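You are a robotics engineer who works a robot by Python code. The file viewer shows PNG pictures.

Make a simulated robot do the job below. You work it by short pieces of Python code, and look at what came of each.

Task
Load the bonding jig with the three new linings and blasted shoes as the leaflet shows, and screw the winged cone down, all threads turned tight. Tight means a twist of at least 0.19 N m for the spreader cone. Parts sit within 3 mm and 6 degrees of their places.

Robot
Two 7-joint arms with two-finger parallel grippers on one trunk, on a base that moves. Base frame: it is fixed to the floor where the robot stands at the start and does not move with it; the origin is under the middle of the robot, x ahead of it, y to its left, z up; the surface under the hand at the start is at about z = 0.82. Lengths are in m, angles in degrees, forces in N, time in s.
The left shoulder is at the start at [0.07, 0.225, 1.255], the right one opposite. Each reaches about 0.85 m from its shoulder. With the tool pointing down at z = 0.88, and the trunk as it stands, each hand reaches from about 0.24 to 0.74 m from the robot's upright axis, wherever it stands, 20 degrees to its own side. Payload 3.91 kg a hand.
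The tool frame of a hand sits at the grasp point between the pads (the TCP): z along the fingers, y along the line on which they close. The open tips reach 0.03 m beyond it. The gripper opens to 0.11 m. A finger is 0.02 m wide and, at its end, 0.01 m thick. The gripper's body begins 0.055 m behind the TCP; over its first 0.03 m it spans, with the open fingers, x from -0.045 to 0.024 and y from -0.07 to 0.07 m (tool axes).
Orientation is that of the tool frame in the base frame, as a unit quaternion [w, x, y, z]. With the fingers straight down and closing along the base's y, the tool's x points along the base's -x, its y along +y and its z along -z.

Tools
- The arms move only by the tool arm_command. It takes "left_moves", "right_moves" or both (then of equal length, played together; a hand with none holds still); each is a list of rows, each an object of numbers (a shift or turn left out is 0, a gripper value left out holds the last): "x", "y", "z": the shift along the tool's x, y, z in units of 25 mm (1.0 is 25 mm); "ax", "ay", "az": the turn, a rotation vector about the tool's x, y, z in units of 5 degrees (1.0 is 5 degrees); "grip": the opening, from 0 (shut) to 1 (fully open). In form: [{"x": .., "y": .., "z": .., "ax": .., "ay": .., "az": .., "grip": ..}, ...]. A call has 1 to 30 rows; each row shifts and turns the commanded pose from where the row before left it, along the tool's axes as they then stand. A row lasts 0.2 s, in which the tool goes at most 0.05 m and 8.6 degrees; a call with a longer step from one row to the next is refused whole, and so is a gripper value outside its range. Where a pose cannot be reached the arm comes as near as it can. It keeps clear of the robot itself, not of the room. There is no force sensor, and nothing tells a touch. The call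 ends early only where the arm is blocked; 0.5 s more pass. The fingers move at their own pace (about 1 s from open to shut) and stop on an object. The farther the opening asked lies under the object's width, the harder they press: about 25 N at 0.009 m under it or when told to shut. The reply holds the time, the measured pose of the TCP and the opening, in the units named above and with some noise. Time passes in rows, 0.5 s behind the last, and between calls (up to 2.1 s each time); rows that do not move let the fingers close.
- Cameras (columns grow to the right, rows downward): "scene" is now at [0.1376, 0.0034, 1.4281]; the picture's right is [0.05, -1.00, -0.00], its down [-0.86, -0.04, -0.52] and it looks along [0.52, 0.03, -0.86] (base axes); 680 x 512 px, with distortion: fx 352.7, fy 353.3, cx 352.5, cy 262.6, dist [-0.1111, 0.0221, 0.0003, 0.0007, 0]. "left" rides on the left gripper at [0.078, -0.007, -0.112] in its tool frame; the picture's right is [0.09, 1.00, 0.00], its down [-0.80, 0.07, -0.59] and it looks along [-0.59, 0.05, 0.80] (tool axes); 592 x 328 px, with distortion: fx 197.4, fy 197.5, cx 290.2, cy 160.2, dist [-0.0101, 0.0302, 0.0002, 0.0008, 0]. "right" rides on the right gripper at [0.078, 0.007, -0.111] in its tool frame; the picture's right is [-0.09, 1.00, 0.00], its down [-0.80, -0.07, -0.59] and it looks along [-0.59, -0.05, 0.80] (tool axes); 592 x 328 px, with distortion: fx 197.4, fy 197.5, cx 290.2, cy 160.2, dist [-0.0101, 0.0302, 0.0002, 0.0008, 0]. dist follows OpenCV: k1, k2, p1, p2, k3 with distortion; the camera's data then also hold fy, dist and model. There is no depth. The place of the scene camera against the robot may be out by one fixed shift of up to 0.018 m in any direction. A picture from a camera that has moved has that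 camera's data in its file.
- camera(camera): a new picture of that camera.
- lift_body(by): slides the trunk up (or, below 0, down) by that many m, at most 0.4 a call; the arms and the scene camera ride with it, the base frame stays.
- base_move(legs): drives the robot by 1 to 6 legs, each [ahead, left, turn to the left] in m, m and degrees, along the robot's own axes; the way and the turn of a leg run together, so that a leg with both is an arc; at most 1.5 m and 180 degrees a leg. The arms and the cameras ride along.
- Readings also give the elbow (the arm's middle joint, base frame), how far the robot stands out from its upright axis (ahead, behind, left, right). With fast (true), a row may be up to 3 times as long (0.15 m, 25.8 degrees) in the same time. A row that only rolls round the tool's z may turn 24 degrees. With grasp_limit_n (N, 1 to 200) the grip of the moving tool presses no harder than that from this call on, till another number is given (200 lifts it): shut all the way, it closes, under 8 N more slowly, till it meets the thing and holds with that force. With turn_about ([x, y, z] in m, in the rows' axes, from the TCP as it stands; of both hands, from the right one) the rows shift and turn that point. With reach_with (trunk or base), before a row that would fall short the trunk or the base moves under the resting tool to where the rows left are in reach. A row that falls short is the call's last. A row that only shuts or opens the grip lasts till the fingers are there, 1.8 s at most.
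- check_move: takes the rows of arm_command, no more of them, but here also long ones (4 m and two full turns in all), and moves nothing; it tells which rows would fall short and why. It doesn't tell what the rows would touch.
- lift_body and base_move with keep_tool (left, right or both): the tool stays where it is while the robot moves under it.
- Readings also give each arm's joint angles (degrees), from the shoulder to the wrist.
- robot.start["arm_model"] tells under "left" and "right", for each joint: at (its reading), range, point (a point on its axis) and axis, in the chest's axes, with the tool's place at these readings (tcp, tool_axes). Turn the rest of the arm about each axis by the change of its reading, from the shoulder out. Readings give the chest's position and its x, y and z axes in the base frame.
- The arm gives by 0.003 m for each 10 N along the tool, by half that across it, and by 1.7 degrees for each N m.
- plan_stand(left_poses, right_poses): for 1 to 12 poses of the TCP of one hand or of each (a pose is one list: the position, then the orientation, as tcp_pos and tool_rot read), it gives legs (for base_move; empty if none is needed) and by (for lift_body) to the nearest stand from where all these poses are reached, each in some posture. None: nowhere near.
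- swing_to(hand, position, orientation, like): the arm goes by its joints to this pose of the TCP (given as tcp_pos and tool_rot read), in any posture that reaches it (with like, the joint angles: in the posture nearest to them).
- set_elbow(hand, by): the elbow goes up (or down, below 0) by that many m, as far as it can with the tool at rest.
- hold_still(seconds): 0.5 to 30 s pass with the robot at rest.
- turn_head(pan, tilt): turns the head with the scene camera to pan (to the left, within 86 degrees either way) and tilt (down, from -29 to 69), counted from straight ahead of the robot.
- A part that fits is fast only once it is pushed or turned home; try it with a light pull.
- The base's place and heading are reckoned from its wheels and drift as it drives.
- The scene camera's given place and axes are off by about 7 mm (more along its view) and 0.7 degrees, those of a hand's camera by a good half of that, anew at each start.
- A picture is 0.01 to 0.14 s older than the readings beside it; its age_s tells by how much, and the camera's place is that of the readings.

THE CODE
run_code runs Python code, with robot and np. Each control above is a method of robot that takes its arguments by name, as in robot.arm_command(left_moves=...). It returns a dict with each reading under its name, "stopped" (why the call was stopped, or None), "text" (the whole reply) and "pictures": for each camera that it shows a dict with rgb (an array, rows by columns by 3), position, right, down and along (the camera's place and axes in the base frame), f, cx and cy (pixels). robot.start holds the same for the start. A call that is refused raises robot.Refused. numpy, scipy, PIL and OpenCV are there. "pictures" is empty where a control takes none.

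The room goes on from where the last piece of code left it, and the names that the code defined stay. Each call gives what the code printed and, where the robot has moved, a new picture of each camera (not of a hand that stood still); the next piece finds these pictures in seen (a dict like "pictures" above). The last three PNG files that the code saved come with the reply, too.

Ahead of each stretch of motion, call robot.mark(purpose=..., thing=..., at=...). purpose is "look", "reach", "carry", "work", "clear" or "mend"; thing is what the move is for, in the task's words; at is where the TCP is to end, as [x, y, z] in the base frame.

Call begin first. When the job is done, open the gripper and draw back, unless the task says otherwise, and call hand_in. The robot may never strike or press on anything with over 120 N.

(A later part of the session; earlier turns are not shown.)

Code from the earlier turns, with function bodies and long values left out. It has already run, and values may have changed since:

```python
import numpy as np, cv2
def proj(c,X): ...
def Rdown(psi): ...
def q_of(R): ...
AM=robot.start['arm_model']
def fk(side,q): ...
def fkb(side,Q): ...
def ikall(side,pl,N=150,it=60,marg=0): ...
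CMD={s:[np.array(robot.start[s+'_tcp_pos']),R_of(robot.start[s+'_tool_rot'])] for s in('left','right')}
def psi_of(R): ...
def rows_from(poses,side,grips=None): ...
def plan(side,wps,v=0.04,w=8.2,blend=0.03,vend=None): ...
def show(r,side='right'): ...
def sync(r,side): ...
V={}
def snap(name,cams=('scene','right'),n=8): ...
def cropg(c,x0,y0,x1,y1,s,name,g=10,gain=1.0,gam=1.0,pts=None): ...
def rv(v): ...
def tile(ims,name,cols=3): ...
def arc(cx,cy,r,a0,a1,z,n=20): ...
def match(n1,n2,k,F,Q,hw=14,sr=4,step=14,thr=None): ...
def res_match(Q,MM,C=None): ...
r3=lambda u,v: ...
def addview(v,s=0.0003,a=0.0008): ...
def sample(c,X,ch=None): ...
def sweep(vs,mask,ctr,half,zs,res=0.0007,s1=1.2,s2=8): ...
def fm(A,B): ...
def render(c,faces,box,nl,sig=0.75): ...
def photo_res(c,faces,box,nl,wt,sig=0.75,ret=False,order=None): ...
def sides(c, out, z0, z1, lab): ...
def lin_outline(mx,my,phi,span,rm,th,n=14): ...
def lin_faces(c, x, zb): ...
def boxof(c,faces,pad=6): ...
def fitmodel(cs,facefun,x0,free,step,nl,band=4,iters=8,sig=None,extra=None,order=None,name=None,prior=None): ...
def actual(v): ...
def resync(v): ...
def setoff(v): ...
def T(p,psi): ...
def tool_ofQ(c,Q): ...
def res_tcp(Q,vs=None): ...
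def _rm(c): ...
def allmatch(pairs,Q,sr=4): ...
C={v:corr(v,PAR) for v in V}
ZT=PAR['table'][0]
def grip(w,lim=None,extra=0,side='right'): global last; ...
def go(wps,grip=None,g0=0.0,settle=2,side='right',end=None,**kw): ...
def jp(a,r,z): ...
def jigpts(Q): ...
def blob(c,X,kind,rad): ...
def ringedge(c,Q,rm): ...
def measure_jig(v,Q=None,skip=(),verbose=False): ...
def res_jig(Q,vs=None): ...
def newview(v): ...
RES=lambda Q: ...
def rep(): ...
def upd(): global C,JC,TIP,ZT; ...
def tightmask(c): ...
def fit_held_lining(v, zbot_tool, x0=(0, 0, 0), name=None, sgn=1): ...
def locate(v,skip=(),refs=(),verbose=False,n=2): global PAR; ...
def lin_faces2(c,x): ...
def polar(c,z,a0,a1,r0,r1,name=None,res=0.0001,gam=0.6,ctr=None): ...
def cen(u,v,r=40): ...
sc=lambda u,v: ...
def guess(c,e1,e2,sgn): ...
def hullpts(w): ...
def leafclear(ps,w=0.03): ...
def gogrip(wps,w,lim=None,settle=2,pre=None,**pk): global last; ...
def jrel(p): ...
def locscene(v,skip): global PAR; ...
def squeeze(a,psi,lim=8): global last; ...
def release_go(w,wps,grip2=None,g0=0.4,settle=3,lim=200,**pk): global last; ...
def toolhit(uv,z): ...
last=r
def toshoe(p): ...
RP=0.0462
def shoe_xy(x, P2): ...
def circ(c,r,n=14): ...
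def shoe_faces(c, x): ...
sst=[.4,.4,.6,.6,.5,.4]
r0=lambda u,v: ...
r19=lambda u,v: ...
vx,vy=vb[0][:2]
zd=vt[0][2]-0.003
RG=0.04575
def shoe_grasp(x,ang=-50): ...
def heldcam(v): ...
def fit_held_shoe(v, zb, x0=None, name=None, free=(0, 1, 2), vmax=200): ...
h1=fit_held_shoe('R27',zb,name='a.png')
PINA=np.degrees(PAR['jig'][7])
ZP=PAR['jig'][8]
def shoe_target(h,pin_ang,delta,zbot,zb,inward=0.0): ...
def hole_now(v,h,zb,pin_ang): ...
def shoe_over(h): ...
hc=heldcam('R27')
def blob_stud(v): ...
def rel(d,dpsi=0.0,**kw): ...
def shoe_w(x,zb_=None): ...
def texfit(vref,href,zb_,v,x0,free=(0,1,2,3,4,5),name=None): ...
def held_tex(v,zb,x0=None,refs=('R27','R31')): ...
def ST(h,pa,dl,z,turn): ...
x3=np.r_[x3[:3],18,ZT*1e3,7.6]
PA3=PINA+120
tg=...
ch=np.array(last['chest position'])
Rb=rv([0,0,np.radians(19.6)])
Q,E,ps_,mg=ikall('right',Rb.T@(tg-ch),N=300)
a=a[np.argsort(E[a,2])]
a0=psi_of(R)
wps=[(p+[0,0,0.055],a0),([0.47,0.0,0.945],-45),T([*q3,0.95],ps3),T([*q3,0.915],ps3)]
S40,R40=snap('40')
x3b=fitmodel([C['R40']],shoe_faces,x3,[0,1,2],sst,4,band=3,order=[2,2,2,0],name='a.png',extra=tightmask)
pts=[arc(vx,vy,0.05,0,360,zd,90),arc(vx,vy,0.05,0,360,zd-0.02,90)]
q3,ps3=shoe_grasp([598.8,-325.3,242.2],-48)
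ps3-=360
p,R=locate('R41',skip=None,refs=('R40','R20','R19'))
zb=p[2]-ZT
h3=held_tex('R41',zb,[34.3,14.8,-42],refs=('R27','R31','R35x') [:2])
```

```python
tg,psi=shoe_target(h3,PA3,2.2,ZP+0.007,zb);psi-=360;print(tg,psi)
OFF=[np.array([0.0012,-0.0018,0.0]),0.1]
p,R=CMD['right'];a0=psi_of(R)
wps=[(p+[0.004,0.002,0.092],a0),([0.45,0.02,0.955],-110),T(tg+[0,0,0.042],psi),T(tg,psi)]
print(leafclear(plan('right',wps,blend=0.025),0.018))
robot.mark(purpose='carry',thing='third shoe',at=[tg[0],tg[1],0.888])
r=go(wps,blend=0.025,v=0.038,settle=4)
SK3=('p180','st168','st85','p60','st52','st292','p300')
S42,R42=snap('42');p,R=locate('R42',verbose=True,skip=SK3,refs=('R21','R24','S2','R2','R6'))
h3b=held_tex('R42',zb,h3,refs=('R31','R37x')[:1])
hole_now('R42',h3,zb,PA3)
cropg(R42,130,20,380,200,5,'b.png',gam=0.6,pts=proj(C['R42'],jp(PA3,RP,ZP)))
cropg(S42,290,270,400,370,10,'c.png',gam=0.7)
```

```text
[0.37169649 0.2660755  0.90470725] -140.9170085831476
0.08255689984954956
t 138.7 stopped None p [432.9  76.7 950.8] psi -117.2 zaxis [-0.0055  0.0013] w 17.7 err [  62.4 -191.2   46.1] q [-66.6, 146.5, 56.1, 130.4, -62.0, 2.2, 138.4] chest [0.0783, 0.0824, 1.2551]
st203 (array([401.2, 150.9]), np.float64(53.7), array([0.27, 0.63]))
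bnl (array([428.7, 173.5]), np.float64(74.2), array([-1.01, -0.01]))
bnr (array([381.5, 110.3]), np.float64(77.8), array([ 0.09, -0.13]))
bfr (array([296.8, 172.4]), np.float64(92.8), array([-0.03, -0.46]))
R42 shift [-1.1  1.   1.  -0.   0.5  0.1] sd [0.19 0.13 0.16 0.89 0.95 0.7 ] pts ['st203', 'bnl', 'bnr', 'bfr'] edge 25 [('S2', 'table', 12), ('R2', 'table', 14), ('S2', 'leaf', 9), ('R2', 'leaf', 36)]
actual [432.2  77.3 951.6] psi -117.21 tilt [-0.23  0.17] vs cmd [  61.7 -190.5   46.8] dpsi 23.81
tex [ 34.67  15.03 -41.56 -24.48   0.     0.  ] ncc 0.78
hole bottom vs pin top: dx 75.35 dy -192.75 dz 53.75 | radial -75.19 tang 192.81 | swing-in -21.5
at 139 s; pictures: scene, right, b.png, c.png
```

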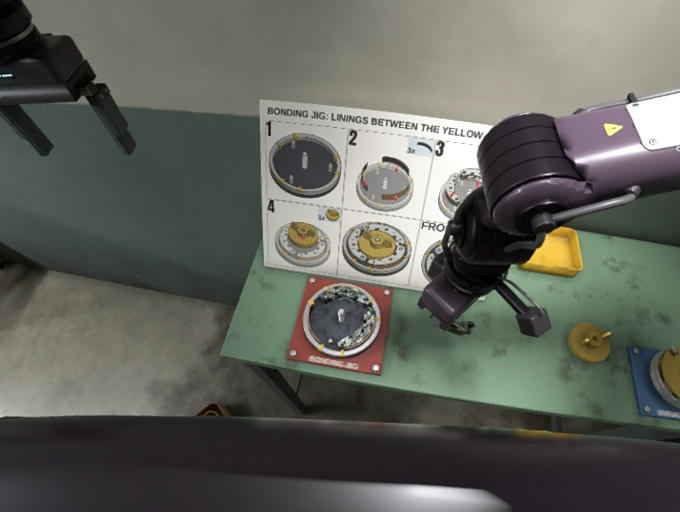

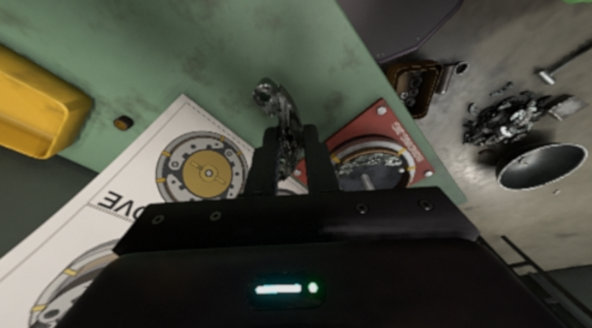

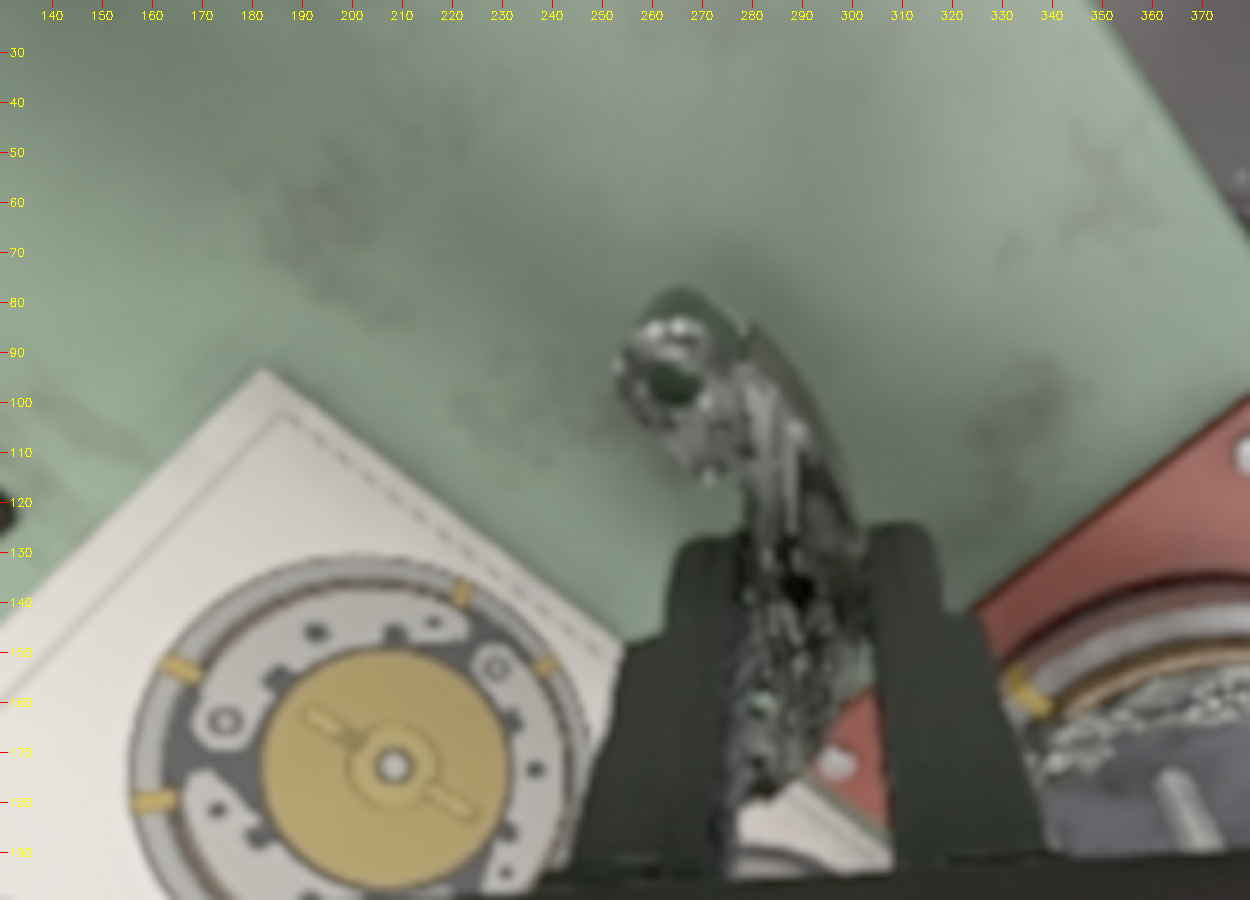

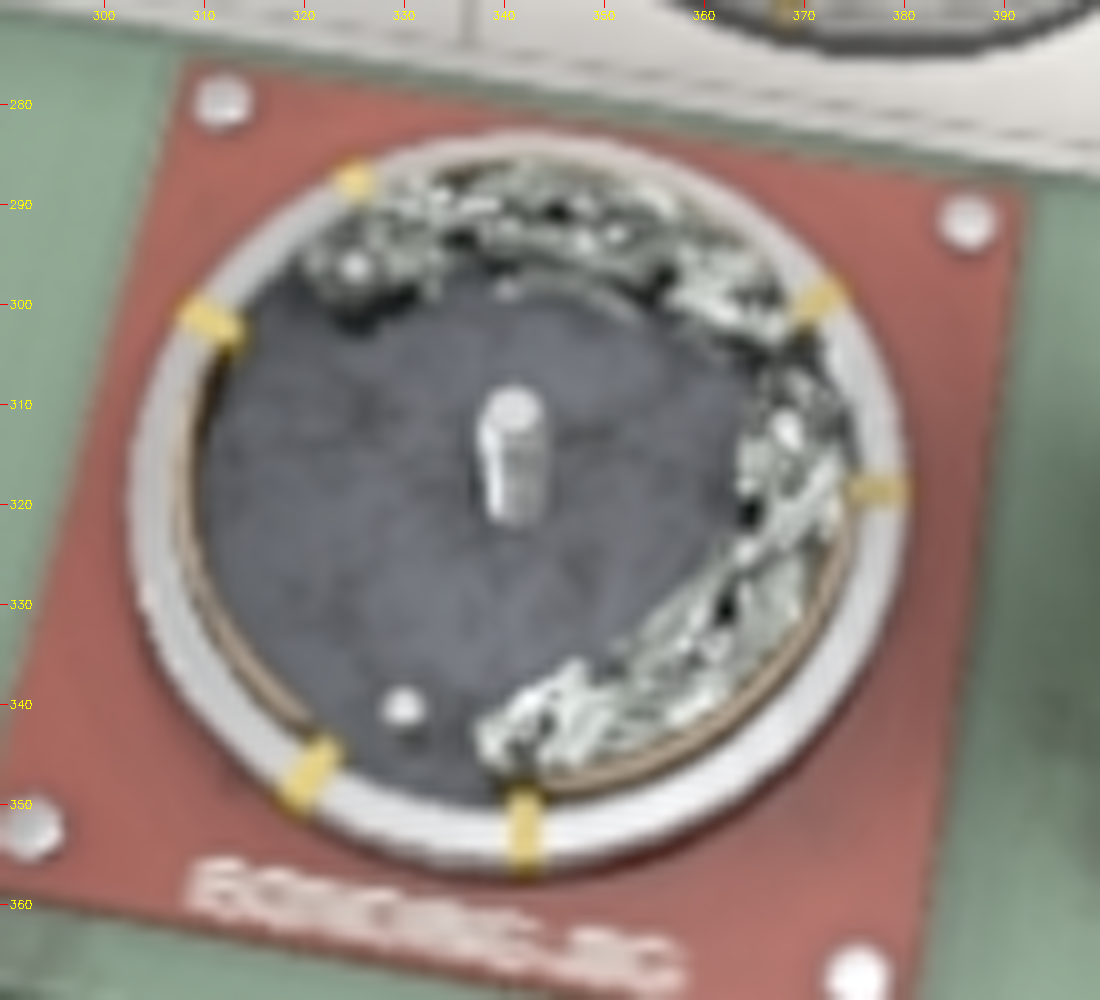

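```python
print(last['text'])
sync(last,'right')
ch=np.array(last['chest position']);CA=np.array(last['chest axes']).T
q0=np.array(last['right_joint angles'])
def world(q):
    p,R,Ps=fk('right',q);return ch+CA@p,CA@R,ch+Ps@CA.T
print(world(q0)[0])
def simswing(qa,qb,verbose=False):
    ps=[];low=9
    for s in np.linspace(0,1,31):
        p,R,Ps=world(qa+(qb-qa)*s);ps.append((p,R))
        H=np.r_[hullpts(0.018),[[.04,0,.043],[-.04,0,.043]]];X=p+H@R.T;low=min(low,X[:,2].min())
        if verbose and round(s*30)%3==0: print(np.round(p,3),np.round(R[:,2],2),'low %.3f'%X[:,2].min(),'leaf %.3f'%leafclear([(p,R)],0.018),'elbow',np.round(Ps[3],2))
    a,b=ps[0][0],ps[-1][0];d=(b-a)/max(np.linalg.norm(b-a),1e-6)
    dev=max(np.linalg.norm((p-a)-np.clip((p-a)@d,0,np.linalg.norm(b-a))*d) for p,R in ps)
    return leafclear(ps,0.018),low,dev
cands=[]
for tp,tpsi in(([0.372,0.266,0.96],-140),([0.372,0.266,1.0],-140),([0.39,0.2,0.98],-135),([0.41,0.10,0.97],-122),([0.43,0.077,0.96],-117)):
    Q,E,ps_,mg=ikall('right',CA.T@(np.array(tp)-ch),N=200);a=np.where((Q[:,0]>50)&(mg>6))[0];a=a[np.argsort(Q[a,0])]
    for i in a[[0,len(a)//2,-1]]:
        qb=Q[i].copy();qb[6]=ps_[i]+Q[i,6]+19.6-tpsi
        print(tp,np.round(qb),np.round(simswing(q0,qb),3));cands.append((tp,tpsi,qb))
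```

```text
t: 138.7
left_tcp_pos: [0.3782, 0.5646, 1.1597]
left_tool_rot: [0.001, -0.17, 0.985, 0.0]
left_width: 0.1101
left_joint angles: [155.2, 51.6, -146.4, 103.2, -83.8, 33.7, 124.6]
left_elbow: [0.0802, 0.5592, 1.4271]
right_tcp_pos: [0.4329, 0.0767, 0.9508]
right_tool_rot: [-0.002, -0.521, 0.853, 0.002]
right_width: 0.0177
right_joint angles: [-66.6, 146.5, 56.1, 130.4, -62.0, 2.2, 138.4]
right_elbow: [0.4941, -0.168, 1.3459]
right hand out of reach, approached as far as the arm can: row 14 (row 14: joint 1, 2 at its end (1 is at the shoulder); short by 0.025 m and 3.0 degrees)
right joints allow a turn about the tool's z of: [30.0, -310.0]
trunk travel left (down, up): [-0.75, 0.19]
robot x, y, heading: [0.0772, 0.0792, 19.7]
stands out: [0.5, 0.265, 0.535, 0.452]
chest position: [0.0783, 0.0824, 1.2551]
chest axes: [[0.9422, 0.335, -0.0037], [-0.335, 0.9422, -0.0008], [0.0032, 0.002, 1.0]]
head pan, tilt: [2.8, 58.7]
[0.42859443 0.07670442 0.95141249]
[0.372, 0.266, 0.96] [  97.   -0. -102.  101.  -77.    5.  171.] [0.032 0.89  0.254]
[0.372, 0.266, 0.96] [ 111.   -5. -114.  104.  -60.   15.  178.] [0.034 0.908 0.235]
[0.372, 0.266, 0.96] [ 130.  -15. -129.  108.  -32.   24.  191.] [0.035 0.908 0.215]
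[0.372, 0.266, 1.0] [ 103.    0. -100.  103.  -77.   11.  173.] [0.038 0.908 0.249]
[0.372, 0.266, 1.0] [ 118.   -3. -112.  106.  -59.   21.  180.] [0.041 0.908 0.232]
[0.372, 0.266, 1.0] [ 143.  -17. -131.  110.  -21.   31.  197.] [0.041 0.908 0.213]
[0.39, 0.2, 0.98] [ 101.   13. -102.  115.  -77.    6.  166.] [0.059 0.908 0.241]
[0.39, 0.2, 0.98] [ 122.    5. -120.  118.  -52.   16.  174.] [0.058 0.908 0.219]
[0.39, 0.2, 0.98] [ 142.  -10. -137.  120.  -20.   23.  187.] [0.051 0.908 0.223]
[0.41, 0.1, 0.97] [ 100.   33. -105.  130.  -77.    1.  147.] [0.074 0.908 0.24 ]
[0.41, 0.1, 0.97] [ 110.   30. -115.  131.  -68.    4.  149.] [0.074 0.908 0.232]
[0.41, 0.1, 0.97] [ 136.   12. -140.  133.  -35.   13.  158.] [0.073 0.908 0.2  ]
[0.43, 0.077, 0.96] [  98.   40. -106.  129.  -78.   -1.  135.] [0.074 0.908 0.249]
[0.43, 0.077, 0.96] [ 108.   37. -116.  130.  -69.    2.  137.] [0.074 0.908 0.239]
[0.43, 0.077, 0.96] [ 129.   23. -139.  132.  -44.    9.  143.] [0.074 0.908 0.212]
at 139 s; pictures: none, as the robot has not moved
```

```python
qb=cands[7][2].copy();qb[6]-=10
print(simswing(q0,qb,True))
for tp,tpsi in(([0.38,0.24,1.0],-120),([0.36,0.22,1.02],-120),([0.34,0.15,1.0],-120),([0.36,0.10,1.02],-117),([0.38,0.05,1.0],-117),([0.40,0.0,1.0],-117),([0.40,0.1,1.04],-117)):
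    Q,E,ps_,mg=ikall('right',CA.T@(np.array(tp)-ch),N=200);a=np.where((Q[:,0]>50)&(mg>5))[0];a=a[np.argsort(Q[a,0])]
    for i in a[[len(a)//2,3*len(a)//4,-1]] if len(a) else []:
        qb=Q[i].copy();qb[6]=ps_[i]+Q[i,6]+19.6-tpsi
        print(tp,np.round(qb),np.round(simswing(q0,qb),3))
```

```text
[0.429 0.077 0.951] [-0.  0. -1.] low 0.908 leaf 0.096 elbow [ 0.49 -0.17  1.35]
[ 0.519 -0.011  0.986] [ 0.12 -0.02 -0.99] low 0.940 leaf 0.069 elbow [ 0.44 -0.25  1.39]
[ 0.554 -0.075  1.008] [ 0.16  0.06 -0.99] low 0.959 leaf 0.086 elbow [ 0.38 -0.32  1.38]
[ 0.558 -0.088  1.006] [ 0.15  0.24 -0.96] low 0.958 leaf 0.091 elbow [ 0.34 -0.37  1.33]
[ 0.549 -0.041  0.997] [ 0.11  0.48 -0.87] low 0.956 leaf 0.060 elbow [ 0.33 -0.38  1.25]
[0.529 0.05  1.006] [-0.    0.68 -0.74] low 0.970 leaf 0.061 elbow [ 0.36 -0.36  1.19]
[0.484 0.152 1.034] [-0.18  0.76 -0.62] low 0.999 leaf 0.074 elbow [ 0.41 -0.31  1.16]
[0.415 0.229 1.058] [-0.36  0.7  -0.61] low 1.024 leaf 0.111 elbow [ 0.47 -0.24  1.17]
[0.348 0.261 1.051] [-0.44  0.52 -0.73] low 1.016 leaf 0.150 elbow [ 0.51 -0.16  1.23]
[0.33  0.247 1.012] [-0.32  0.26 -0.91] low 0.972 leaf 0.156 elbow [ 0.51 -0.09  1.32]
[0.39 0.2  0.98] [-0. -0. -1.] low 0.937 leaf 0.122 elbow [ 0.46 -0.03  1.4 ]
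(np.float64(0.056562725886189255), np.float64(0.9083360941240398), np.float64(0.21920580378954177))
[0.38, 0.24, 1.0] [ 129.   -3. -121.  113.  -45.   24.  164.] [0.047 0.908 0.219]
[0.38, 0.24, 1.0] [ 139.   -9. -129.  114.  -29.   28.  171.] [0.047 0.908 0.211]
[0.38, 0.24, 1.0] [ 144.  -14. -133.  115.  -20.   29.  175.] [0.045 0.908 0.211]
[0.36, 0.22, 1.02] [ 132.    0. -118.  119.  -46.   25.  168.] [0.06  0.908 0.214]
[0.36, 0.22, 1.02] [ 138.   -3. -122.  120.  -38.   27.  171.] [0.058 0.908 0.21 ]
[0.36, 0.22, 1.02] [ 152.  -13. -132.  121.  -15.   30.  180.] [0.054 0.908 0.233]
[0.34, 0.15, 1.0] [ 115.   15. -107.  132.  -66.   11.  166.] [0.075 0.908 0.211]
[0.34, 0.15, 1.0] [ 135.    6. -122.  134.  -41.   17.  172.] [0.072 0.908 0.197]
[0.34, 0.15, 1.0] [ 160.  -15. -138.  135.   -3.   21.  183.] [0.064 0.908 0.303]
[0.36, 0.1, 1.02] [107.  30. -98. 139. -79.  11. 156.] [0.079 0.908 0.218]
[0.36, 0.1, 1.02] [107.  30. -98. 139. -79.  11. 156.] [0.079 0.908 0.218]
[0.36, 0.1, 1.02] [107.  30. -98. 139. -79.  11. 156.] [0.079 0.908 0.218]
[0.4, 0.1, 1.04] [ 120.   33. -107.  135.  -72.   17.  148.] [0.077 0.908 0.225]
[0.4, 0.1, 1.04] [ 128.   30. -115.  135.  -64.   20.  149.] [0.077 0.908 0.219]
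[0.4, 0.1, 1.04] [ 154.   12. -140.  137.  -28.   26.  158.] [0.074 0.908 0.194]
at 139 s; pictures: none, as the robot has not moved
```

```python
res_=[]
for x in(0.33,0.36,0.39,0.42):
  for y in(0.10,0.14,0.18):
    for z in(0.97,1.01):
        tp=[x,y,z];tpsi=-112
        Q,E,ps_,mg=ikall('right',CA.T@(np.array(tp)-ch),N=80,it=40);a=np.where((Q[:,0]>50)&(mg>7))[0];a=a[np.argsort(Q[a,0])]
        for i in a[np.unique(np.linspace(len(a)//3,len(a)-1,4).astype(int))] if len(a) else []:
            qb=Q[i].copy();qb[6]=ps_[i]+Q[i,6]+19.6-tpsi
            if qb[6]<168: res_.append((simswing(q0,qb),tp,qb))
res_.sort(key=lambda t:t[0][2])
for s_,tp,qb in res_[:10]: print(np.round(s_,3),tp,np.round(qb))
```

```text
[0.069 0.908 0.194] [0.36, 0.14, 0.97] [ 135.    3. -131.  133.  -34.   13.  161.]
[0.073 0.908 0.197] [0.33, 0.14, 0.97] [ 126.    6. -121.  135.  -47.    9.  163.]
[0.067 0.908 0.2  ] [0.36, 0.14, 0.97] [ 137.    1. -133.  133.  -31.   13.  162.]
[0.063 0.908 0.2  ] [0.33, 0.18, 0.97] [ 129.   -2. -122.  128.  -42.   14.  165.]
[0.059 0.908 0.2  ] [0.39, 0.18, 1.01] [ 145.   -2. -134.  125.  -26.   25.  161.]
[0.066 0.908 0.201] [0.39, 0.14, 0.97] [ 132.    7. -133.  129.  -38.   14.  154.]
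[0.054 0.908 0.202] [0.39, 0.18, 0.97] [ 135.   -2. -134.  123.  -31.   18.  158.]
[0.072 0.908 0.202] [0.36, 0.14, 0.97] [ 127.    9. -125.  132.  -46.   11.  157.]
[0.059 0.908 0.202] [0.42, 0.14, 0.97] [ 135.    5. -139.  126.  -32.   17.  150.]
[0.056 0.908 0.202] [0.42, 0.18, 1.01] [ 144.   -2. -138.  122.  -24.   27.  157.]
at 139 s; pictures: none, as the robot has not moved
```

```python
s_,tp,qb=res_[0]
robot.mark(purpose='mend',thing='third shoe',at=tp)
try:
    r=robot.swing_to(hand='right',position=tp,orientation=q_of(Rdown(-112)),like=[float(v) for v in qb]);last=r
    CMD['right']=[np.array(tp),Rdown(-112)];show(r);print(r['text'])
    S43,R43=snap('43');p,R=locate('R43',skip=SK3,refs=('S2','R2','R42'))
    h3b=held_tex('R43',zb,h3,refs=('R31',))
except robot.Refused as e: print('refused',e)
```

```text
refused it found no way there; nothing moved
at 139 s; pictures: scene
```

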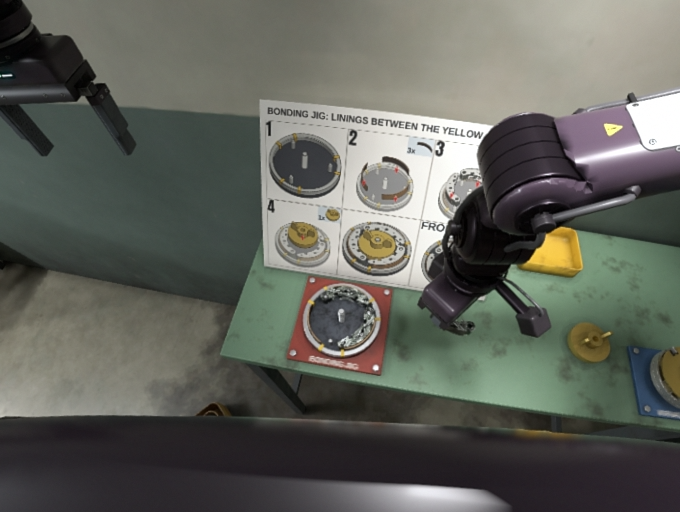

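```python
def dev2(qa,qb):
    P_=np.array([world(qa+(qb-qa)*s)[0] for s in np.linspace(0,1,21)]);L=P_[0]+(P_[-1]-P_[0])*np.linspace(0,1,21)[:,None]
    return np.linalg.norm(P_-L,axis=1).max(),max(np.degrees(np.arccos(-world(qa+(qb-qa)*s)[1][2,2])) for s in np.linspace(0,1,11))
res_=[]
for tp in([0.45,0.0,0.97],[0.42,0.0,0.96],[0.47,-0.05,0.97],[0.43,-0.05,0.97],[0.48,-0.10,0.97],[0.44,-0.10,0.97],[0.52,-0.10,0.97],[0.50,-0.15,0.97],[0.46,-0.15,0.97]):
    tpsi=-112
    Q,E,ps_,mg=ikall('right',CA.T@(np.array(tp)-ch),N=120,it=40);a=np.where((Q[:,0]>50)&(mg>5)&(Q[:,1]<80))[0];a=a[np.argsort(Q[a,0])]
    for i in a[np.unique(np.linspace(0,len(a)-1,3).astype(int))] if len(a) else []:
        qb=Q[i].copy();qb[6]=ps_[i]+Q[i,6]+19.6-tpsi
        res_.append((simswing(q0,qb),tp,qb));print(len(res_)-1,np.round(res_[-1][0],3),np.round(dev2(q0,qb),3),tp,np.round(qb))
```

```text
code82:4: RuntimeWarning: invalid value encountered in arccos
  return np.linalg.norm(P_-L,axis=1).max(),max(np.degrees(np.arccos(-world(qa+(qb-qa)*s)[1][2,2])) for s in np.linspace(0,1,11))
0 [0.076 0.908 0.188] [0.241   nan] [0.45, 0.0, 0.97] [ 104.   58. -111.  135.  -79.   -1.  117.]
1 [0.076 0.908 0.185] [0.238   nan] [0.45, 0.0, 0.97] [ 110.   56. -117.  135.  -75.    1.  118.]
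2 [0.077 0.908 0.183] [0.235   nan] [0.45, 0.0, 0.97] [ 114.   55. -122.  135.  -72.    1.  118.]
3 [0.076 0.908 0.162] [0.246   nan] [0.47, -0.05, 0.97] [ 110.   69. -118.  134.  -79.   -1.  105.]
4 [0.077 0.908 0.16 ] [0.245   nan] [0.47, -0.05, 0.97] [ 117.   67. -125.  135.  -76.    0.  106.]
5 [0.077 0.908 0.15 ] [0.238   nan] [0.47, -0.05, 0.97] [ 130.   62. -141.  135.  -68.    3.  107.]
6 [0.073 0.908 0.143] [0.259   nan] [0.52, -0.1, 0.97] [ 119.   75. -127.  125.  -79.    1.   89.]
7 [0.073 0.908 0.143] [0.259   nan] [0.52, -0.1, 0.97] [ 120.   75. -128.  125.  -79.    1.   89.]
8 [0.074 0.905 0.139] [0.258   nan] [0.52, -0.1, 0.97] [ 128.   73. -138.  125.  -75.    3.   90.]
9 [0.09  0.862 0.795] [0.813   nan] [0.5, -0.15, 0.97] [129. -17. 134. 132.  45.  11. 118.]
10 [0.091 0.859 0.798] [0.814   nan] [0.5, -0.15, 0.97] [132. -15. 136. 132.  40.  12. 117.]
at 139 s; pictures: none, as the robot has not moved
```

```python
for k in(1,4,5):
    s_,tp,qb=res_[k]
    robot.mark(purpose='mend',thing='third shoe',at=tp)
    try:
        r=robot.swing_to(hand='right',position=tp,orientation=q_of(Rdown(-112)),like=[float(v) for v in qb]);last=r
    except robot.Refused as e: print(k,'refused',e);continue
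    CMD['right']=[np.array(tp),Rdown(-112)];show(r);print(r['text'])
    S43,R43=snap('43');p,R=locate('R43',skip=None,refs=('S2','R2','R42'))
    h3b=held_tex('R43',zb,h3,refs=('R31',))
    break
```

```text
1 refused it found no way there; nothing moved
4 refused it found no way there; nothing moved
5 refused it found no way there; nothing moved
at 139 s; pictures: scene
```

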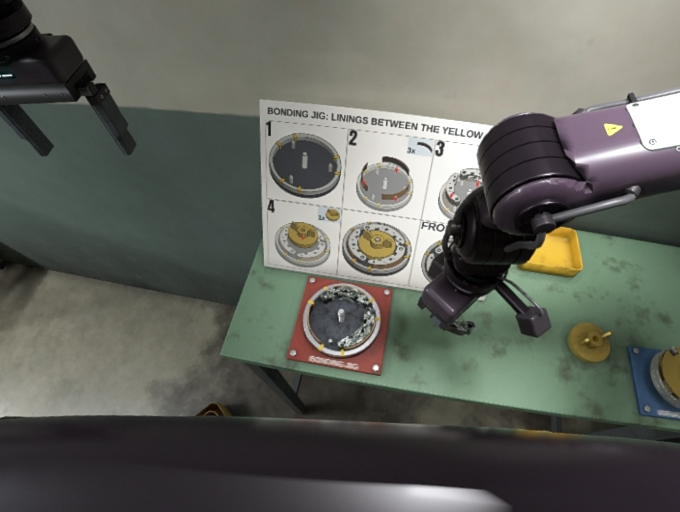

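```python
def dev2(qa,qb):
    W=[world(qa+(qb-qa)*s) for s in np.linspace(0,1,21)];P_=np.array([w[0] for w in W]);L=P_[0]+(P_[-1]-P_[0])*np.linspace(0,1,21)[:,None]
    return np.linalg.norm(P_-L,axis=1).max(),max(np.degrees(np.arccos(np.clip(-w[1][2,2],-1,1))) for w in W),P_[:,2].min()
qa=np.array(robot.start['right_joint angles']);qb=np.array([124.2,40.8,-118.8,129.9,-69.5,16.0,112.0])
print('first',np.round(simswing(qa,qb),3),np.round(dev2(qa,qb),3))
for k in(1,4,5): print(k,np.round(dev2(q0,res_[k][2]),3))
def sols(tp,tpsi,br,n=3,mm=4):
    Q,E,ps_,mg=ikall('right',CA.T@(np.array(tp)-ch),N=160,it=40)
    a=np.where(((Q[:,1]<90) if br=='A' else (Q[:,1]>90))&(mg>mm)&(Q[:,4]<0)&(E[:,2]>-0.1))[0];a=a[np.argsort(E[a,2])];out=[]
    for i in a[np.unique(np.linspace(0,len(a)-1,n).astype(int))] if len(a) else []:
        q=Q[i].copy();q[6]=ps_[i]+Q[i,6]+19.6-tpsi;out.append((q,E[i,2]+ch[2]))
    return out
for sp in([0.47,-0.05,0.97],[0.50,-0.15,0.98],[0.44,-0.15,0.98],[0.50,-0.25,0.98]):
    for qa,ez in sols(sp,-105,'B'):
        s=''
        for tp in([0.47,-0.05,0.98],[0.43,0.05,0.98],[0.38,0.15,0.98]):
            best=min([(dev2(qa,qb),simswing(qa,qb),qb) for qb,_ in sols(tp,-112,'A',2)],key=lambda t:t[0][0]);s+=' | %s %s'%(np.round(best[0],2),np.round(best[1][::2],2))
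        print(sp,np.round(qa),round(ez,2),s)
```

```text
first [0.077 0.986 0.175] [ 0.193 38.078  1.031]
1 [ 0.238 18.492  0.951]
4 [ 0.245 17.018  0.951]
5 [ 0.238 19.791  0.951]
[0.47, -0.05, 0.97] [-57. 114.  48. 135. -73.   1.  99.] 1.32  | [ 0.07 19.52  0.96] [0.1  0.07] | [ 0.08 23.9   0.96] [0.1  0.06] | [ 0.09 37.27  0.96] [0.08 0.05]
[0.47, -0.05, 0.97] [-41. 125.  28. 136. -59.   5. 102.] 1.38  | [ 0.07 23.56  0.97] [0.1  0.07] | [ 0.08 24.82  0.97] [0.1  0.06] | [ 0.09 36.01  0.97] [0.08 0.05]
[0.47, -0.05, 0.97] [-32. 140.  13. 137. -42.   9. 106.] 1.44  | [ 0.1  26.95  0.97] [0.1 0.1] | [ 0.1  26.72  0.97] [0.1  0.08] | [ 0.11 36.19  0.97] [0.08 0.06]
[0.5, -0.15, 0.98] [ -7.  99.  -0. 129. -79.   2.  75.] 1.3  | [ 0.05 13.08  0.96] [0.1  0.03] | [ 0.07 20.9   0.96] [0.09 0.02] | [ 0.09 30.05  0.96] [0.07 0.03]
[0.5, -0.15, 0.98] [-12. 124.  -9. 132. -52.  11.  81.] 1.41  | [ 0.05 17.93  0.96] [0.1  0.03] | [ 0.07 26.02  0.95] [0.09 0.03] | [ 0.08 34.49  0.95] [0.07 0.04]
[0.5, -0.15, 0.98] [-17. 143. -15. 133. -30.  15.  87.] 1.48  | [ 0.07 21.62  0.95] [0.1  0.04] | [ 0.06 28.65  0.95] [0.09 0.03] | [ 0.07 37.26  0.95] [0.07 0.04]
[0.5, -0.25, 0.98] [ 60. 106. -68. 123. -80.   3.  53.] 1.29  | [0.05 8.09 0.96] [0.1  0.02] | [ 0.06 10.21  0.96] [0.08 0.04] | [ 0.09 13.13  0.96] [0.05 0.07]
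[0.5, -0.25, 0.98] [ 24. 115. -43. 124. -63.  10.  57.] 1.37  | [ 0.06 15.34  0.95] [0.1  0.03] | [ 0.08 20.38  0.94] [0.08 0.04] | [ 0.1  25.96  0.94] [0.06 0.06]
[0.5, -0.25, 0.98] [-10. 143. -37. 127. -23.  19.  70.] 1.48  | [ 0.08 24.13  0.93] [0.1  0.06] | [ 0.09 30.96  0.92] [0.09 0.06] | [ 0.1  37.93  0.91] [0.07 0.07]
at 139 s; pictures: none, as the robot has not moved
```

```python
robot.mark(purpose='mend',thing='third shoe',at=[0.46,-0.025,0.965])
r=go([([0.46,-0.025,0.965],-117)],v=0.035,settle=1)
q0=np.array(last['right_joint angles']);ch=np.array(last['chest position']);CA=np.array(last['chest axes']).T
res_=[]
for tp,tpsi in(([0.372,0.266,0.96],-134),([0.38,0.22,0.965],-130),([0.39,0.17,0.965],-128)):
    for qb,ez in sols(tp,tpsi,'A',4,8):
        res_.append((tp,tpsi,qb));print(len(res_)-1,tp,np.round(qb),round(ez,2),np.round(dev2(q0,qb),3),np.round(simswing(q0,qb),3))
```

```text
t 140.4 stopped None p [457.5 -26.1 965.2] psi -117.3 zaxis [0.0034 0.0021] w 17.7 err [-2.5 -1.1  0.2] q [-49.8, 125.9, 37.7, 137.5, -61.7, 2.3, 120.4] chest [0.0781, 0.0813, 1.2565]
0 [0.372, 0.266, 0.96] [  98.   -1. -103.  101.  -76.    5.  165.] 1.29 [ 0.156 45.282  0.946] [0.054 0.908 0.086]
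1 [0.372, 0.266, 0.96] [ 109.   -4. -112.  103.  -63.   13.  170.] 1.35 [ 0.137 52.903  0.96 ] [0.058 0.917 0.076]
2 [0.372, 0.266, 0.96] [ 122.  -10. -123.  106.  -45.   21.  178.] 1.4 [ 0.185 63.033  0.96 ] [0.062 0.917 0.138]
3 [0.372, 0.266, 0.96] [ 128.  -14. -128.  107.  -35.   24.  184.] 1.43 [ 0.223 68.577  0.96 ] [0.063 0.917 0.175]
4 [0.38, 0.22, 0.965] [ 101.    7. -105.  111.  -73.    6.  163.] 1.31 [ 0.134 43.609  0.959] [0.07  0.919 0.078]
5 [0.38, 0.22, 0.965] [ 116.    2. -118.  114.  -55.   14.  169.] 1.38 [ 0.147 54.     0.965] [0.073 0.922 0.104]
6 [0.38, 0.22, 0.965] [ 124.   -2. -124.  115.  -45.   17.  173.] 1.41 [ 0.185 59.676  0.965] [0.074 0.922 0.14 ]
7 [0.38, 0.22, 0.965] [ 137.  -13. -135.  116.  -23.   22.  183.] 1.46 [ 0.271 71.944  0.965] [0.075 0.922 0.223]
8 [0.39, 0.17, 0.965] [  99.   18. -104.  120.  -76.    2.  159.] 1.3 [ 0.123 37.586  0.959] [0.084 0.917 0.076]
9 [0.39, 0.17, 0.965] [ 105.   16. -109.  120.  -70.    5.  160.] 1.33 [ 0.117 40.828  0.965] [0.085 0.922 0.072]
10 [0.39, 0.17, 0.965] [ 115.   12. -119.  122.  -58.   10.  164.] 1.38 [ 0.132 47.927  0.965] [0.085 0.922 0.095]
11 [0.39, 0.17, 0.965] [ 136.   -3. -136.  124.  -28.   17.  175.] 1.46 [ 0.249 65.505  0.965] [0.086 0.922 0.207]
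at 140 s; pictures: scene, right
```

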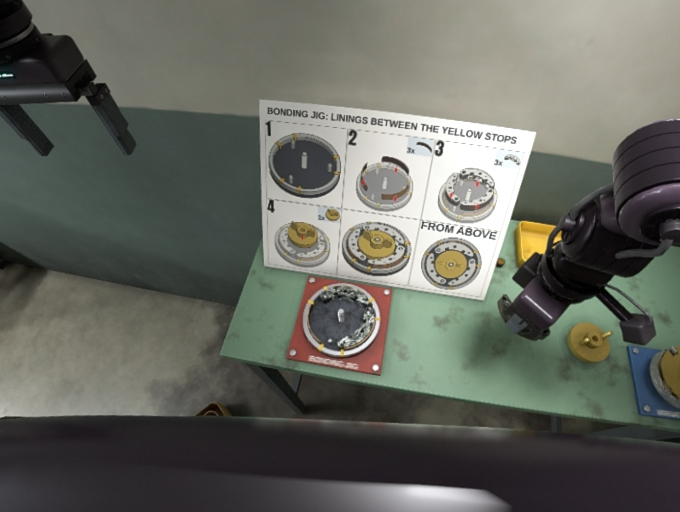

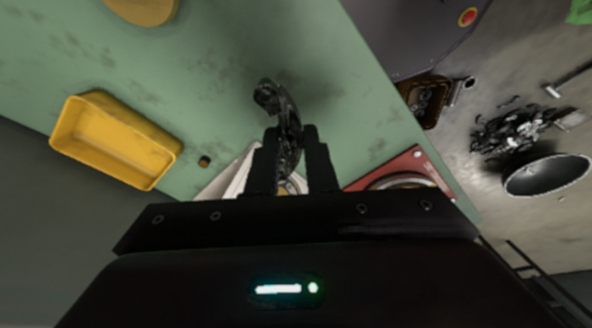

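```python
for k in(4,8):
    tp,tpsi,qb=res_[k]
    robot.mark(purpose='carry',thing='third shoe',at=tp)
    try:
        r=robot.swing_to(hand='right',position=tp,orientation=q_of(Rdown(tpsi)),like=[float(v) for v in qb]);last=r
    except robot.Refused as e: print(k,'refused',e);continue
    CMD['right']=[np.array(tp),Rdown(tpsi)];show(r);print(r['text'])
    S43,R43=snap('43');p,R=locate('R43',skip=SK3,refs=('S2','R2','R42'),verbose=True)
    h3b=held_tex('R43',zb,h3,refs=('R31',))
    break
```

```text
4 refused it found no way there; nothing moved
8 refused it found no way there; nothing moved
at 140 s; pictures: scene
```

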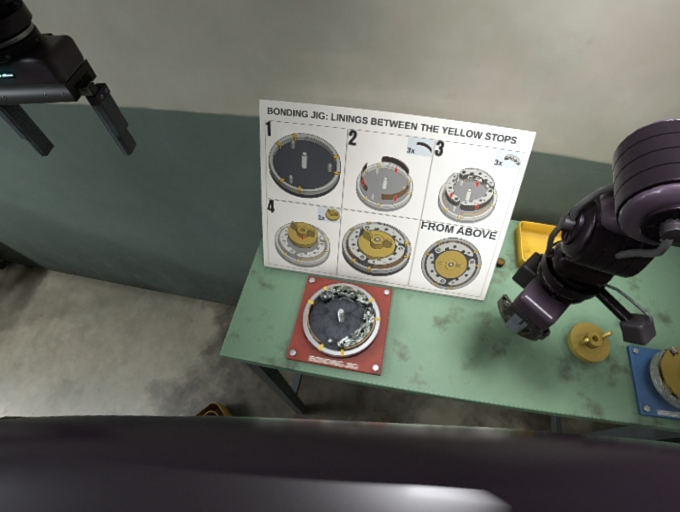

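```python
done=False
for tp,tpsi in(([0.40,0.12,1.02],-122),([0.42,0.06,1.0],-120),([0.45,0.0,0.99],-118),([0.47,-0.04,0.99],-117),([0.49,-0.08,1.0],-117)):
    cand=sols(tp,tpsi,'A',4,5)
    cand=sorted([(dev2(q0,qb),simswing(q0,qb),qb) for qb,_ in cand],key=lambda t:t[0][1])
    for d2,ss,qb in cand[:2]:
        print(tp,np.round(qb),np.round(d2,3),np.round(ss,3))
        if d2[0]>0.18 or ss[0]<0.06 or ss[1]<0.90: continue
        robot.mark(purpose='carry',thing='third shoe',at=tp)
        try:
            r=robot.swing_to(hand='right',position=tp,orientation=q_of(Rdown(tpsi)),like=[float(v) for v in qb]);last=r
        except robot.Refused as e: print('   refused',e);continue
        CMD['right']=[np.array(tp),Rdown(tpsi)];show(r);print(r['text']);done=True;break
    if done: break
```

```text
[0.4, 0.12, 1.02] [ 107.   29. -100.  130.  -79.   11.  152.] [ 0.106 34.928  0.967] [0.103 0.923 0.073]
   refused it found no way there; nothing moved
[0.4, 0.12, 1.02] [ 113.   28. -106.  131.  -73.   13.  153.] [ 0.1   37.806  0.967] [0.103 0.923 0.07 ]
   refused it found no way there; nothing moved
[0.42, 0.06, 1.0] [ 106.   43. -105.  135.  -79.    6.  141.] [ 0.1   27.316  0.967] [0.103 0.923 0.08 ]
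   refused it found no way there; nothing moved
[0.42, 0.06, 1.0] [ 109.   42. -108.  136.  -76.    7.  141.] [ 0.098 28.776  0.967] [0.103 0.923 0.078]
   refused it found no way there; nothing moved
[0.45, 0.0, 0.99] [ 110.   57. -112.  136.  -79.    4.  125.] [ 0.101 20.103  0.967] [0.103 0.923 0.096]
   refused it found no way there; nothing moved
[0.45, 0.0, 0.99] [ 117.   55. -120.  137.  -74.    5.  125.] [ 0.097 23.132  0.967] [0.103 0.923 0.091]
   refused it found no way there; nothing moved
[0.47, -0.04, 0.99] [ 127.   63. -132.  136.  -73.    6.  114.] [ 0.098 20.824  0.967] [0.103 0.923 0.084]
   refused it found no way there; nothing moved
[0.47, -0.04, 0.99] [ 127.   63. -132.  136.  -73.    6.  114.] [ 0.098 20.871  0.967] [0.103 0.923 0.084]
   refused it found no way there; nothing moved
[0.49, -0.08, 1.0] [ 136.   70. -140.  133.  -77.    7.  104.] [ 0.105 17.107  0.967] [0.103 0.923 0.062]
   refused it found no way there; nothing moved
at 140 s; pictures: scene
```

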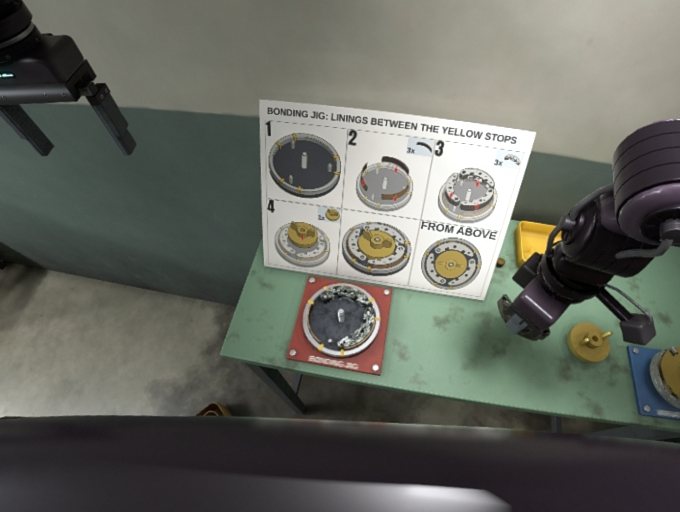

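```python
from scipy.optimize import minimize
rgR=np.array(AM['right']['range'])
def pathQ(qa,qb,n=13):
    Q=qa+(qb-qa)*np.linspace(0,1,n)[:,None];p,R,Ps,As=fkb('right',Q);return ch+p@CA.T,CA@R
def cost(qb,verbose=False):
    P_,R_=pathQ(q0,qb);L=P_[0]+(P_[-1]-P_[0])*np.linspace(0,1,len(P_))[:,None]
    tilt=np.degrees(np.arccos(np.clip(-R_[:,2,2],-1,1)));dev=np.linalg.norm(P_-L,axis=1).max()
    pen=max(0,dev-0.15)*300+max(0,0.955-P_[:,2].min())*500+max(0,P_[:,0].max()-0.53)*200+max(0,0.36-P_[:,0].min())*200
    if verbose: print(np.round(qb),'end',np.round(P_[-1],3),'tilt',np.round(tilt),'dev %.3f'%dev)
    return (tilt**6).mean()**(1/6)+pen
for q2max in(85,75,60):
    b=[(80,160),(0,q2max),(-141,-80),(60,138),(-80,0),(-40,40),(100,101)]
    s=minimize(cost,[110,q2max-3,-120,130,-75,0,100],bounds=b,method='L-BFGS-B');cost(s.x,True)
for sp in([0.50,-0.2,0.97],[0.52,-0.26,0.96],[0.56,-0.28,0.93],[0.56,-0.22,0.92]):
    Q,E,ps_,mg=ikall('right',CA.T@(np.array(sp)-ch),N=300,it=50);a=np.where((Q[:,4]<0)&(Q[:,1]>90)&(mg>0.5))[0];a=a[np.argsort(Q[a,4])]
    print(sp);[print('   ',np.round(Q[i,:6]),np.round(E[i]+[0,0,ch[2]],3),np.round(dev2(q0,np.r_[Q[i,:6],100]),2)) for i in a[np.unique(np.linspace(0,len(a)//2,6).astype(int))]]
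```

```text
[ 106.   80. -115.  138.  -80.   -7.  100.] end [ 0.46  -0.084  0.959] tilt [0. 5. 7. 8. 7. 6. 5. 6. 7. 8. 7. 5. 2.] dev 0.118
[ 110.   75. -120.  138.  -80.   -8.  100.] end [ 0.464 -0.076  0.963] tilt [0. 5. 7. 7. 6. 5. 6. 7. 9. 9. 7. 4. 4.] dev 0.113
[ 112.   60. -119.  129.  -80.   -4.  100.] end [ 0.51  -0.041  0.977] tilt [ 0.  4.  6.  5.  6.  8. 11. 13. 14. 13.  9.  3.  8.] dev 0.105
[0.5, -0.2, 0.97]
    [ 69.  98. -76. 126. -83.  -1.] [ 0.046 -0.524  1.269] [ 0.11 11.49  0.97]
    [ 55.  99. -63. 126. -81.  -0.] [ 0.048 -0.524  1.28 ] [ 0.1  10.51  0.97]
    [ 43. 100. -52. 126. -79.   1.] [ 0.049 -0.523  1.292] [0.08 9.45 0.97]
    [ 23. 104. -36. 127. -72.   3.] [ 0.055 -0.518  1.321] [0.06 7.28 0.97]
    [ 10. 110. -28. 128. -65.   6.] [ 0.064 -0.509  1.354] [0.04 5.47 0.97]
    [  2. 117. -25. 128. -56.   9.] [ 0.077 -0.495  1.388] [0.03 3.99 0.97]
[0.52, -0.26, 0.96]
    [ 84. 102. -92. 116. -83.  -2.] [ 0.025 -0.522  1.26 ] [ 0.13 14.42  0.96]
    [ 66. 102. -76. 116. -79.   0.] [ 0.027 -0.522  1.279] [ 0.11 12.61  0.96]
    [ 53. 103. -66. 117. -76.   2.] [ 0.03  -0.521  1.293] [ 0.1  11.18  0.96]
    [ 37. 105. -53. 117. -71.   4.] [ 0.035 -0.518  1.315] [0.08 9.29 0.96]
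    [ 19. 111. -41. 118. -63.   8.] [ 0.048 -0.51   1.351] [0.05 6.51 0.96]
    [  8. 117. -36. 119. -55.  11.] [ 0.063 -0.498  1.382] [0.03 4.62 0.96]
[0.56, -0.28, 0.93]
    [ 125.   98. -133.  102.  -83.   -6.] [ 0.052 -0.524  1.231] [ 0.17 16.16  0.93]
    [ 110.   96. -120.  103.  -81.   -4.] [ 0.054 -0.525  1.243] [ 0.15 14.74  0.93]
    [ 78.  95. -91. 104. -77.  -2.] [ 0.057 -0.525  1.258] [ 0.13 12.53  0.93]
    [ 61.  96. -76. 104. -76.  -1.] [ 0.058 -0.525  1.266] [ 0.11 11.36  0.93]
    [ 47.  96. -63. 104. -74.   0.] [ 0.06  -0.525  1.274] [ 0.1  10.25  0.93]
    [ 31.  97. -49. 105. -72.   2.] [ 0.063 -0.524  1.284] [0.08 8.75 0.93]
[0.56, -0.22, 0.92]
    [-65.  91.  51. 108. -76.  -4.] [ 0.089 -0.524  1.254] [0.05 3.68 0.92]
    [-50.  91.  35. 108. -76.  -4.] [ 0.089 -0.524  1.256] [0.04 3.61 0.92]
    [-23.  96.   5. 109. -71.  -1.] [ 0.095 -0.523  1.278] [0.04 4.18 0.92]
    [-22. 104.  -3. 111. -62.   4.] [ 0.11  -0.515  1.318] [0.03 2.33 0.92]
    [-24. 115.  -8. 112. -50.   9.] [ 0.133 -0.498  1.361] [0.02 0.5  0.92]
    [-31. 135. -18. 114. -26.  16.] [ 0.188 -0.442  1.424] [0.04 4.31 0.92]
at 140 s; pictures: none, as the robot has not moved
```

```python
q0=np.array(last['right_joint angles'],float) if 'right_joint angles' in last else q0
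print(q0, list(last.keys()))
for ql in ([106,80,-115,138,-80,-7,100],[110,75,-120,138,-80,-8,100]):
    ql=np.array(ql,float);p,R,Ps=world(ql);print(p,np.round(R[:,2],3),psi_of(R),dev2(q0,ql));print(simswing(q0,ql,True))
```

```text
[-49.8 125.9  37.7 137.5 -61.7   2.3 120.4] ['stopped', 'text', 't', 'left_tcp_pos', 'left_tool_rot', 'left_width', 'left_joint angles', 'left_elbow', 'right_tcp_pos', 'right_tool_rot', 'right_width', 'right_joint angles', 'right_elbow', "right joints allow a turn about the tool's z of", 'trunk travel left (down, up)', 'robot x, y, heading', 'stands out', 'chest position', 'chest axes', 'head pan, tilt', 'pictures']
[ 0.46116998 -0.08214821  0.96122963] [ 0.042  0.021 -0.999] -113.53695227972405 (np.float64(0.11806805451017921), np.float64(7.808148630333062), np.float64(0.9566675349645329))
[ 0.454 -0.027  0.967] [ 0.01  0.   -1.  ] low 0.923 leaf 0.103 elbow [ 0.44 -0.28  1.37]
[ 0.482 -0.082  0.981] [ 0.08 -0.06 -1.  ] low 0.938 leaf 0.132 elbow [ 0.4  -0.31  1.38]
[ 0.492 -0.125  0.99 ] [ 0.11 -0.08 -0.99] low 0.947 leaf 0.159 elbow [ 0.36 -0.34  1.38]
[ 0.491 -0.151  0.991] [ 0.11 -0.07 -0.99] low 0.947 leaf 0.178 elbow [ 0.33 -0.36  1.37]
[ 0.483 -0.159  0.985] [ 0.1  -0.02 -0.99] low 0.940 leaf 0.184 elbow [ 0.31 -0.38  1.34]
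[ 0.474 -0.151  0.975] [ 0.08  0.04 -1.  ] low 0.929 leaf 0.178 elbow [ 0.3  -0.39  1.31]
[ 0.467 -0.131  0.966] [ 0.05  0.09 -0.99] low 0.919 leaf 0.165 elbow [ 0.3  -0.39  1.29]
[ 0.46  -0.109  0.959] [ 0.03  0.13 -0.99] low 0.912 leaf 0.153 elbow [ 0.32 -0.39  1.26]
[ 0.456 -0.089  0.957] [ 0.02  0.13 -0.99] low 0.910 leaf 0.139 elbow [ 0.34 -0.38  1.25]
[ 0.456 -0.079  0.957] [ 0.02  0.1  -1.  ] low 0.911 leaf 0.131 elbow [ 0.36 -0.37  1.25]
[ 0.461 -0.082  0.961] [ 0.04  0.02 -1.  ] low 0.917 leaf 0.127 elbow [ 0.38 -0.36  1.27]
(np.float64(0.1031421619122488), np.float64(0.9095804147230189), np.float64(0.08440628556745054))
[ 0.46236145 -0.0778175   0.96014871] [ 0.06  -0.026 -0.998] -109.09823556389425 (np.float64(0.11334859716750081), np.float64(8.631836805198747), np.float64(0.9526830541885702))
[ 0.454 -0.027  0.967] [ 0.01  0.   -1.  ] low 0.923 leaf 0.103 elbow [ 0.44 -0.28  1.37]
[ 0.482 -0.083  0.981] [ 0.08 -0.05 -1.  ] low 0.938 leaf 0.133 elbow [ 0.4  -0.31  1.38]
[ 0.491 -0.126  0.989] [ 0.1  -0.07 -0.99] low 0.945 leaf 0.159 elbow [ 0.36 -0.34  1.38]
[ 0.488 -0.148  0.987] [ 0.1  -0.05 -0.99] low 0.943 leaf 0.175 elbow [ 0.33 -0.37  1.36]
[ 0.479 -0.151  0.979] [ 0.09  0.01 -1.  ] low 0.933 leaf 0.177 elbow [ 0.31 -0.38  1.33]
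[ 0.47  -0.137  0.968] [ 0.06  0.07 -1.  ] low 0.922 leaf 0.168 elbow [ 0.31 -0.39  1.3 ]
[ 0.462 -0.114  0.959] [ 0.04  0.12 -0.99] low 0.912 leaf 0.155 elbow [ 0.31 -0.39  1.27]
[ 0.455 -0.089  0.954] [ 0.01  0.15 -0.99] low 0.907 leaf 0.139 elbow [ 0.33 -0.39  1.25]
[ 0.452 -0.071  0.953] [ 0.    0.13 -0.99] low 0.906 leaf 0.128 elbow [ 0.36 -0.37  1.25]
[ 0.453 -0.066  0.954] [ 0.02  0.07 -1.  ] low 0.908 leaf 0.120 elbow [ 0.38 -0.36  1.26]
[ 0.462 -0.078  0.96 ] [ 0.06 -0.03 -1.  ] low 0.917 leaf 0.118 elbow [ 0.4  -0.35  1.28]
(np.float64(0.1031421619122488), np.float64(0.9055084466058756), np.float64(0.08108076758554605))
at 140 s; pictures: none, as the robot has not moved
```

```python
def tryswing(tp,tpsi,like):
    global last
    try:
        r=robot.swing_to(hand='right',position=[float(x) for x in tp],orientation=[float(x) for x in q_of(Rdown(tpsi))],like=[float(x) for x in like])
        last=r;sync(r,'right');print(r['text']);return True
    except robot.Refused as e:
        print('refused',np.round(tp,3),tpsi,e);return False
ok=False
for tp,tpsi,like in (([0.462,-0.075,0.955],-117,[110,75,-120,138,-80,-8,108]),([0.461,-0.082,0.955],-117,[106,80,-115,138,-80,-7,103])):
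    robot.mark(purpose='mend',thing='blasted shoe',at=tp)
    if tryswing(tp,tpsi,like): ok=True;break
```

```text
refused [ 0.462 -0.075  0.955] -117 it found no way there; nothing moved
refused [ 0.461 -0.082  0.955] -117 it found no way there; nothing moved
at 140 s; pictures: scene
```

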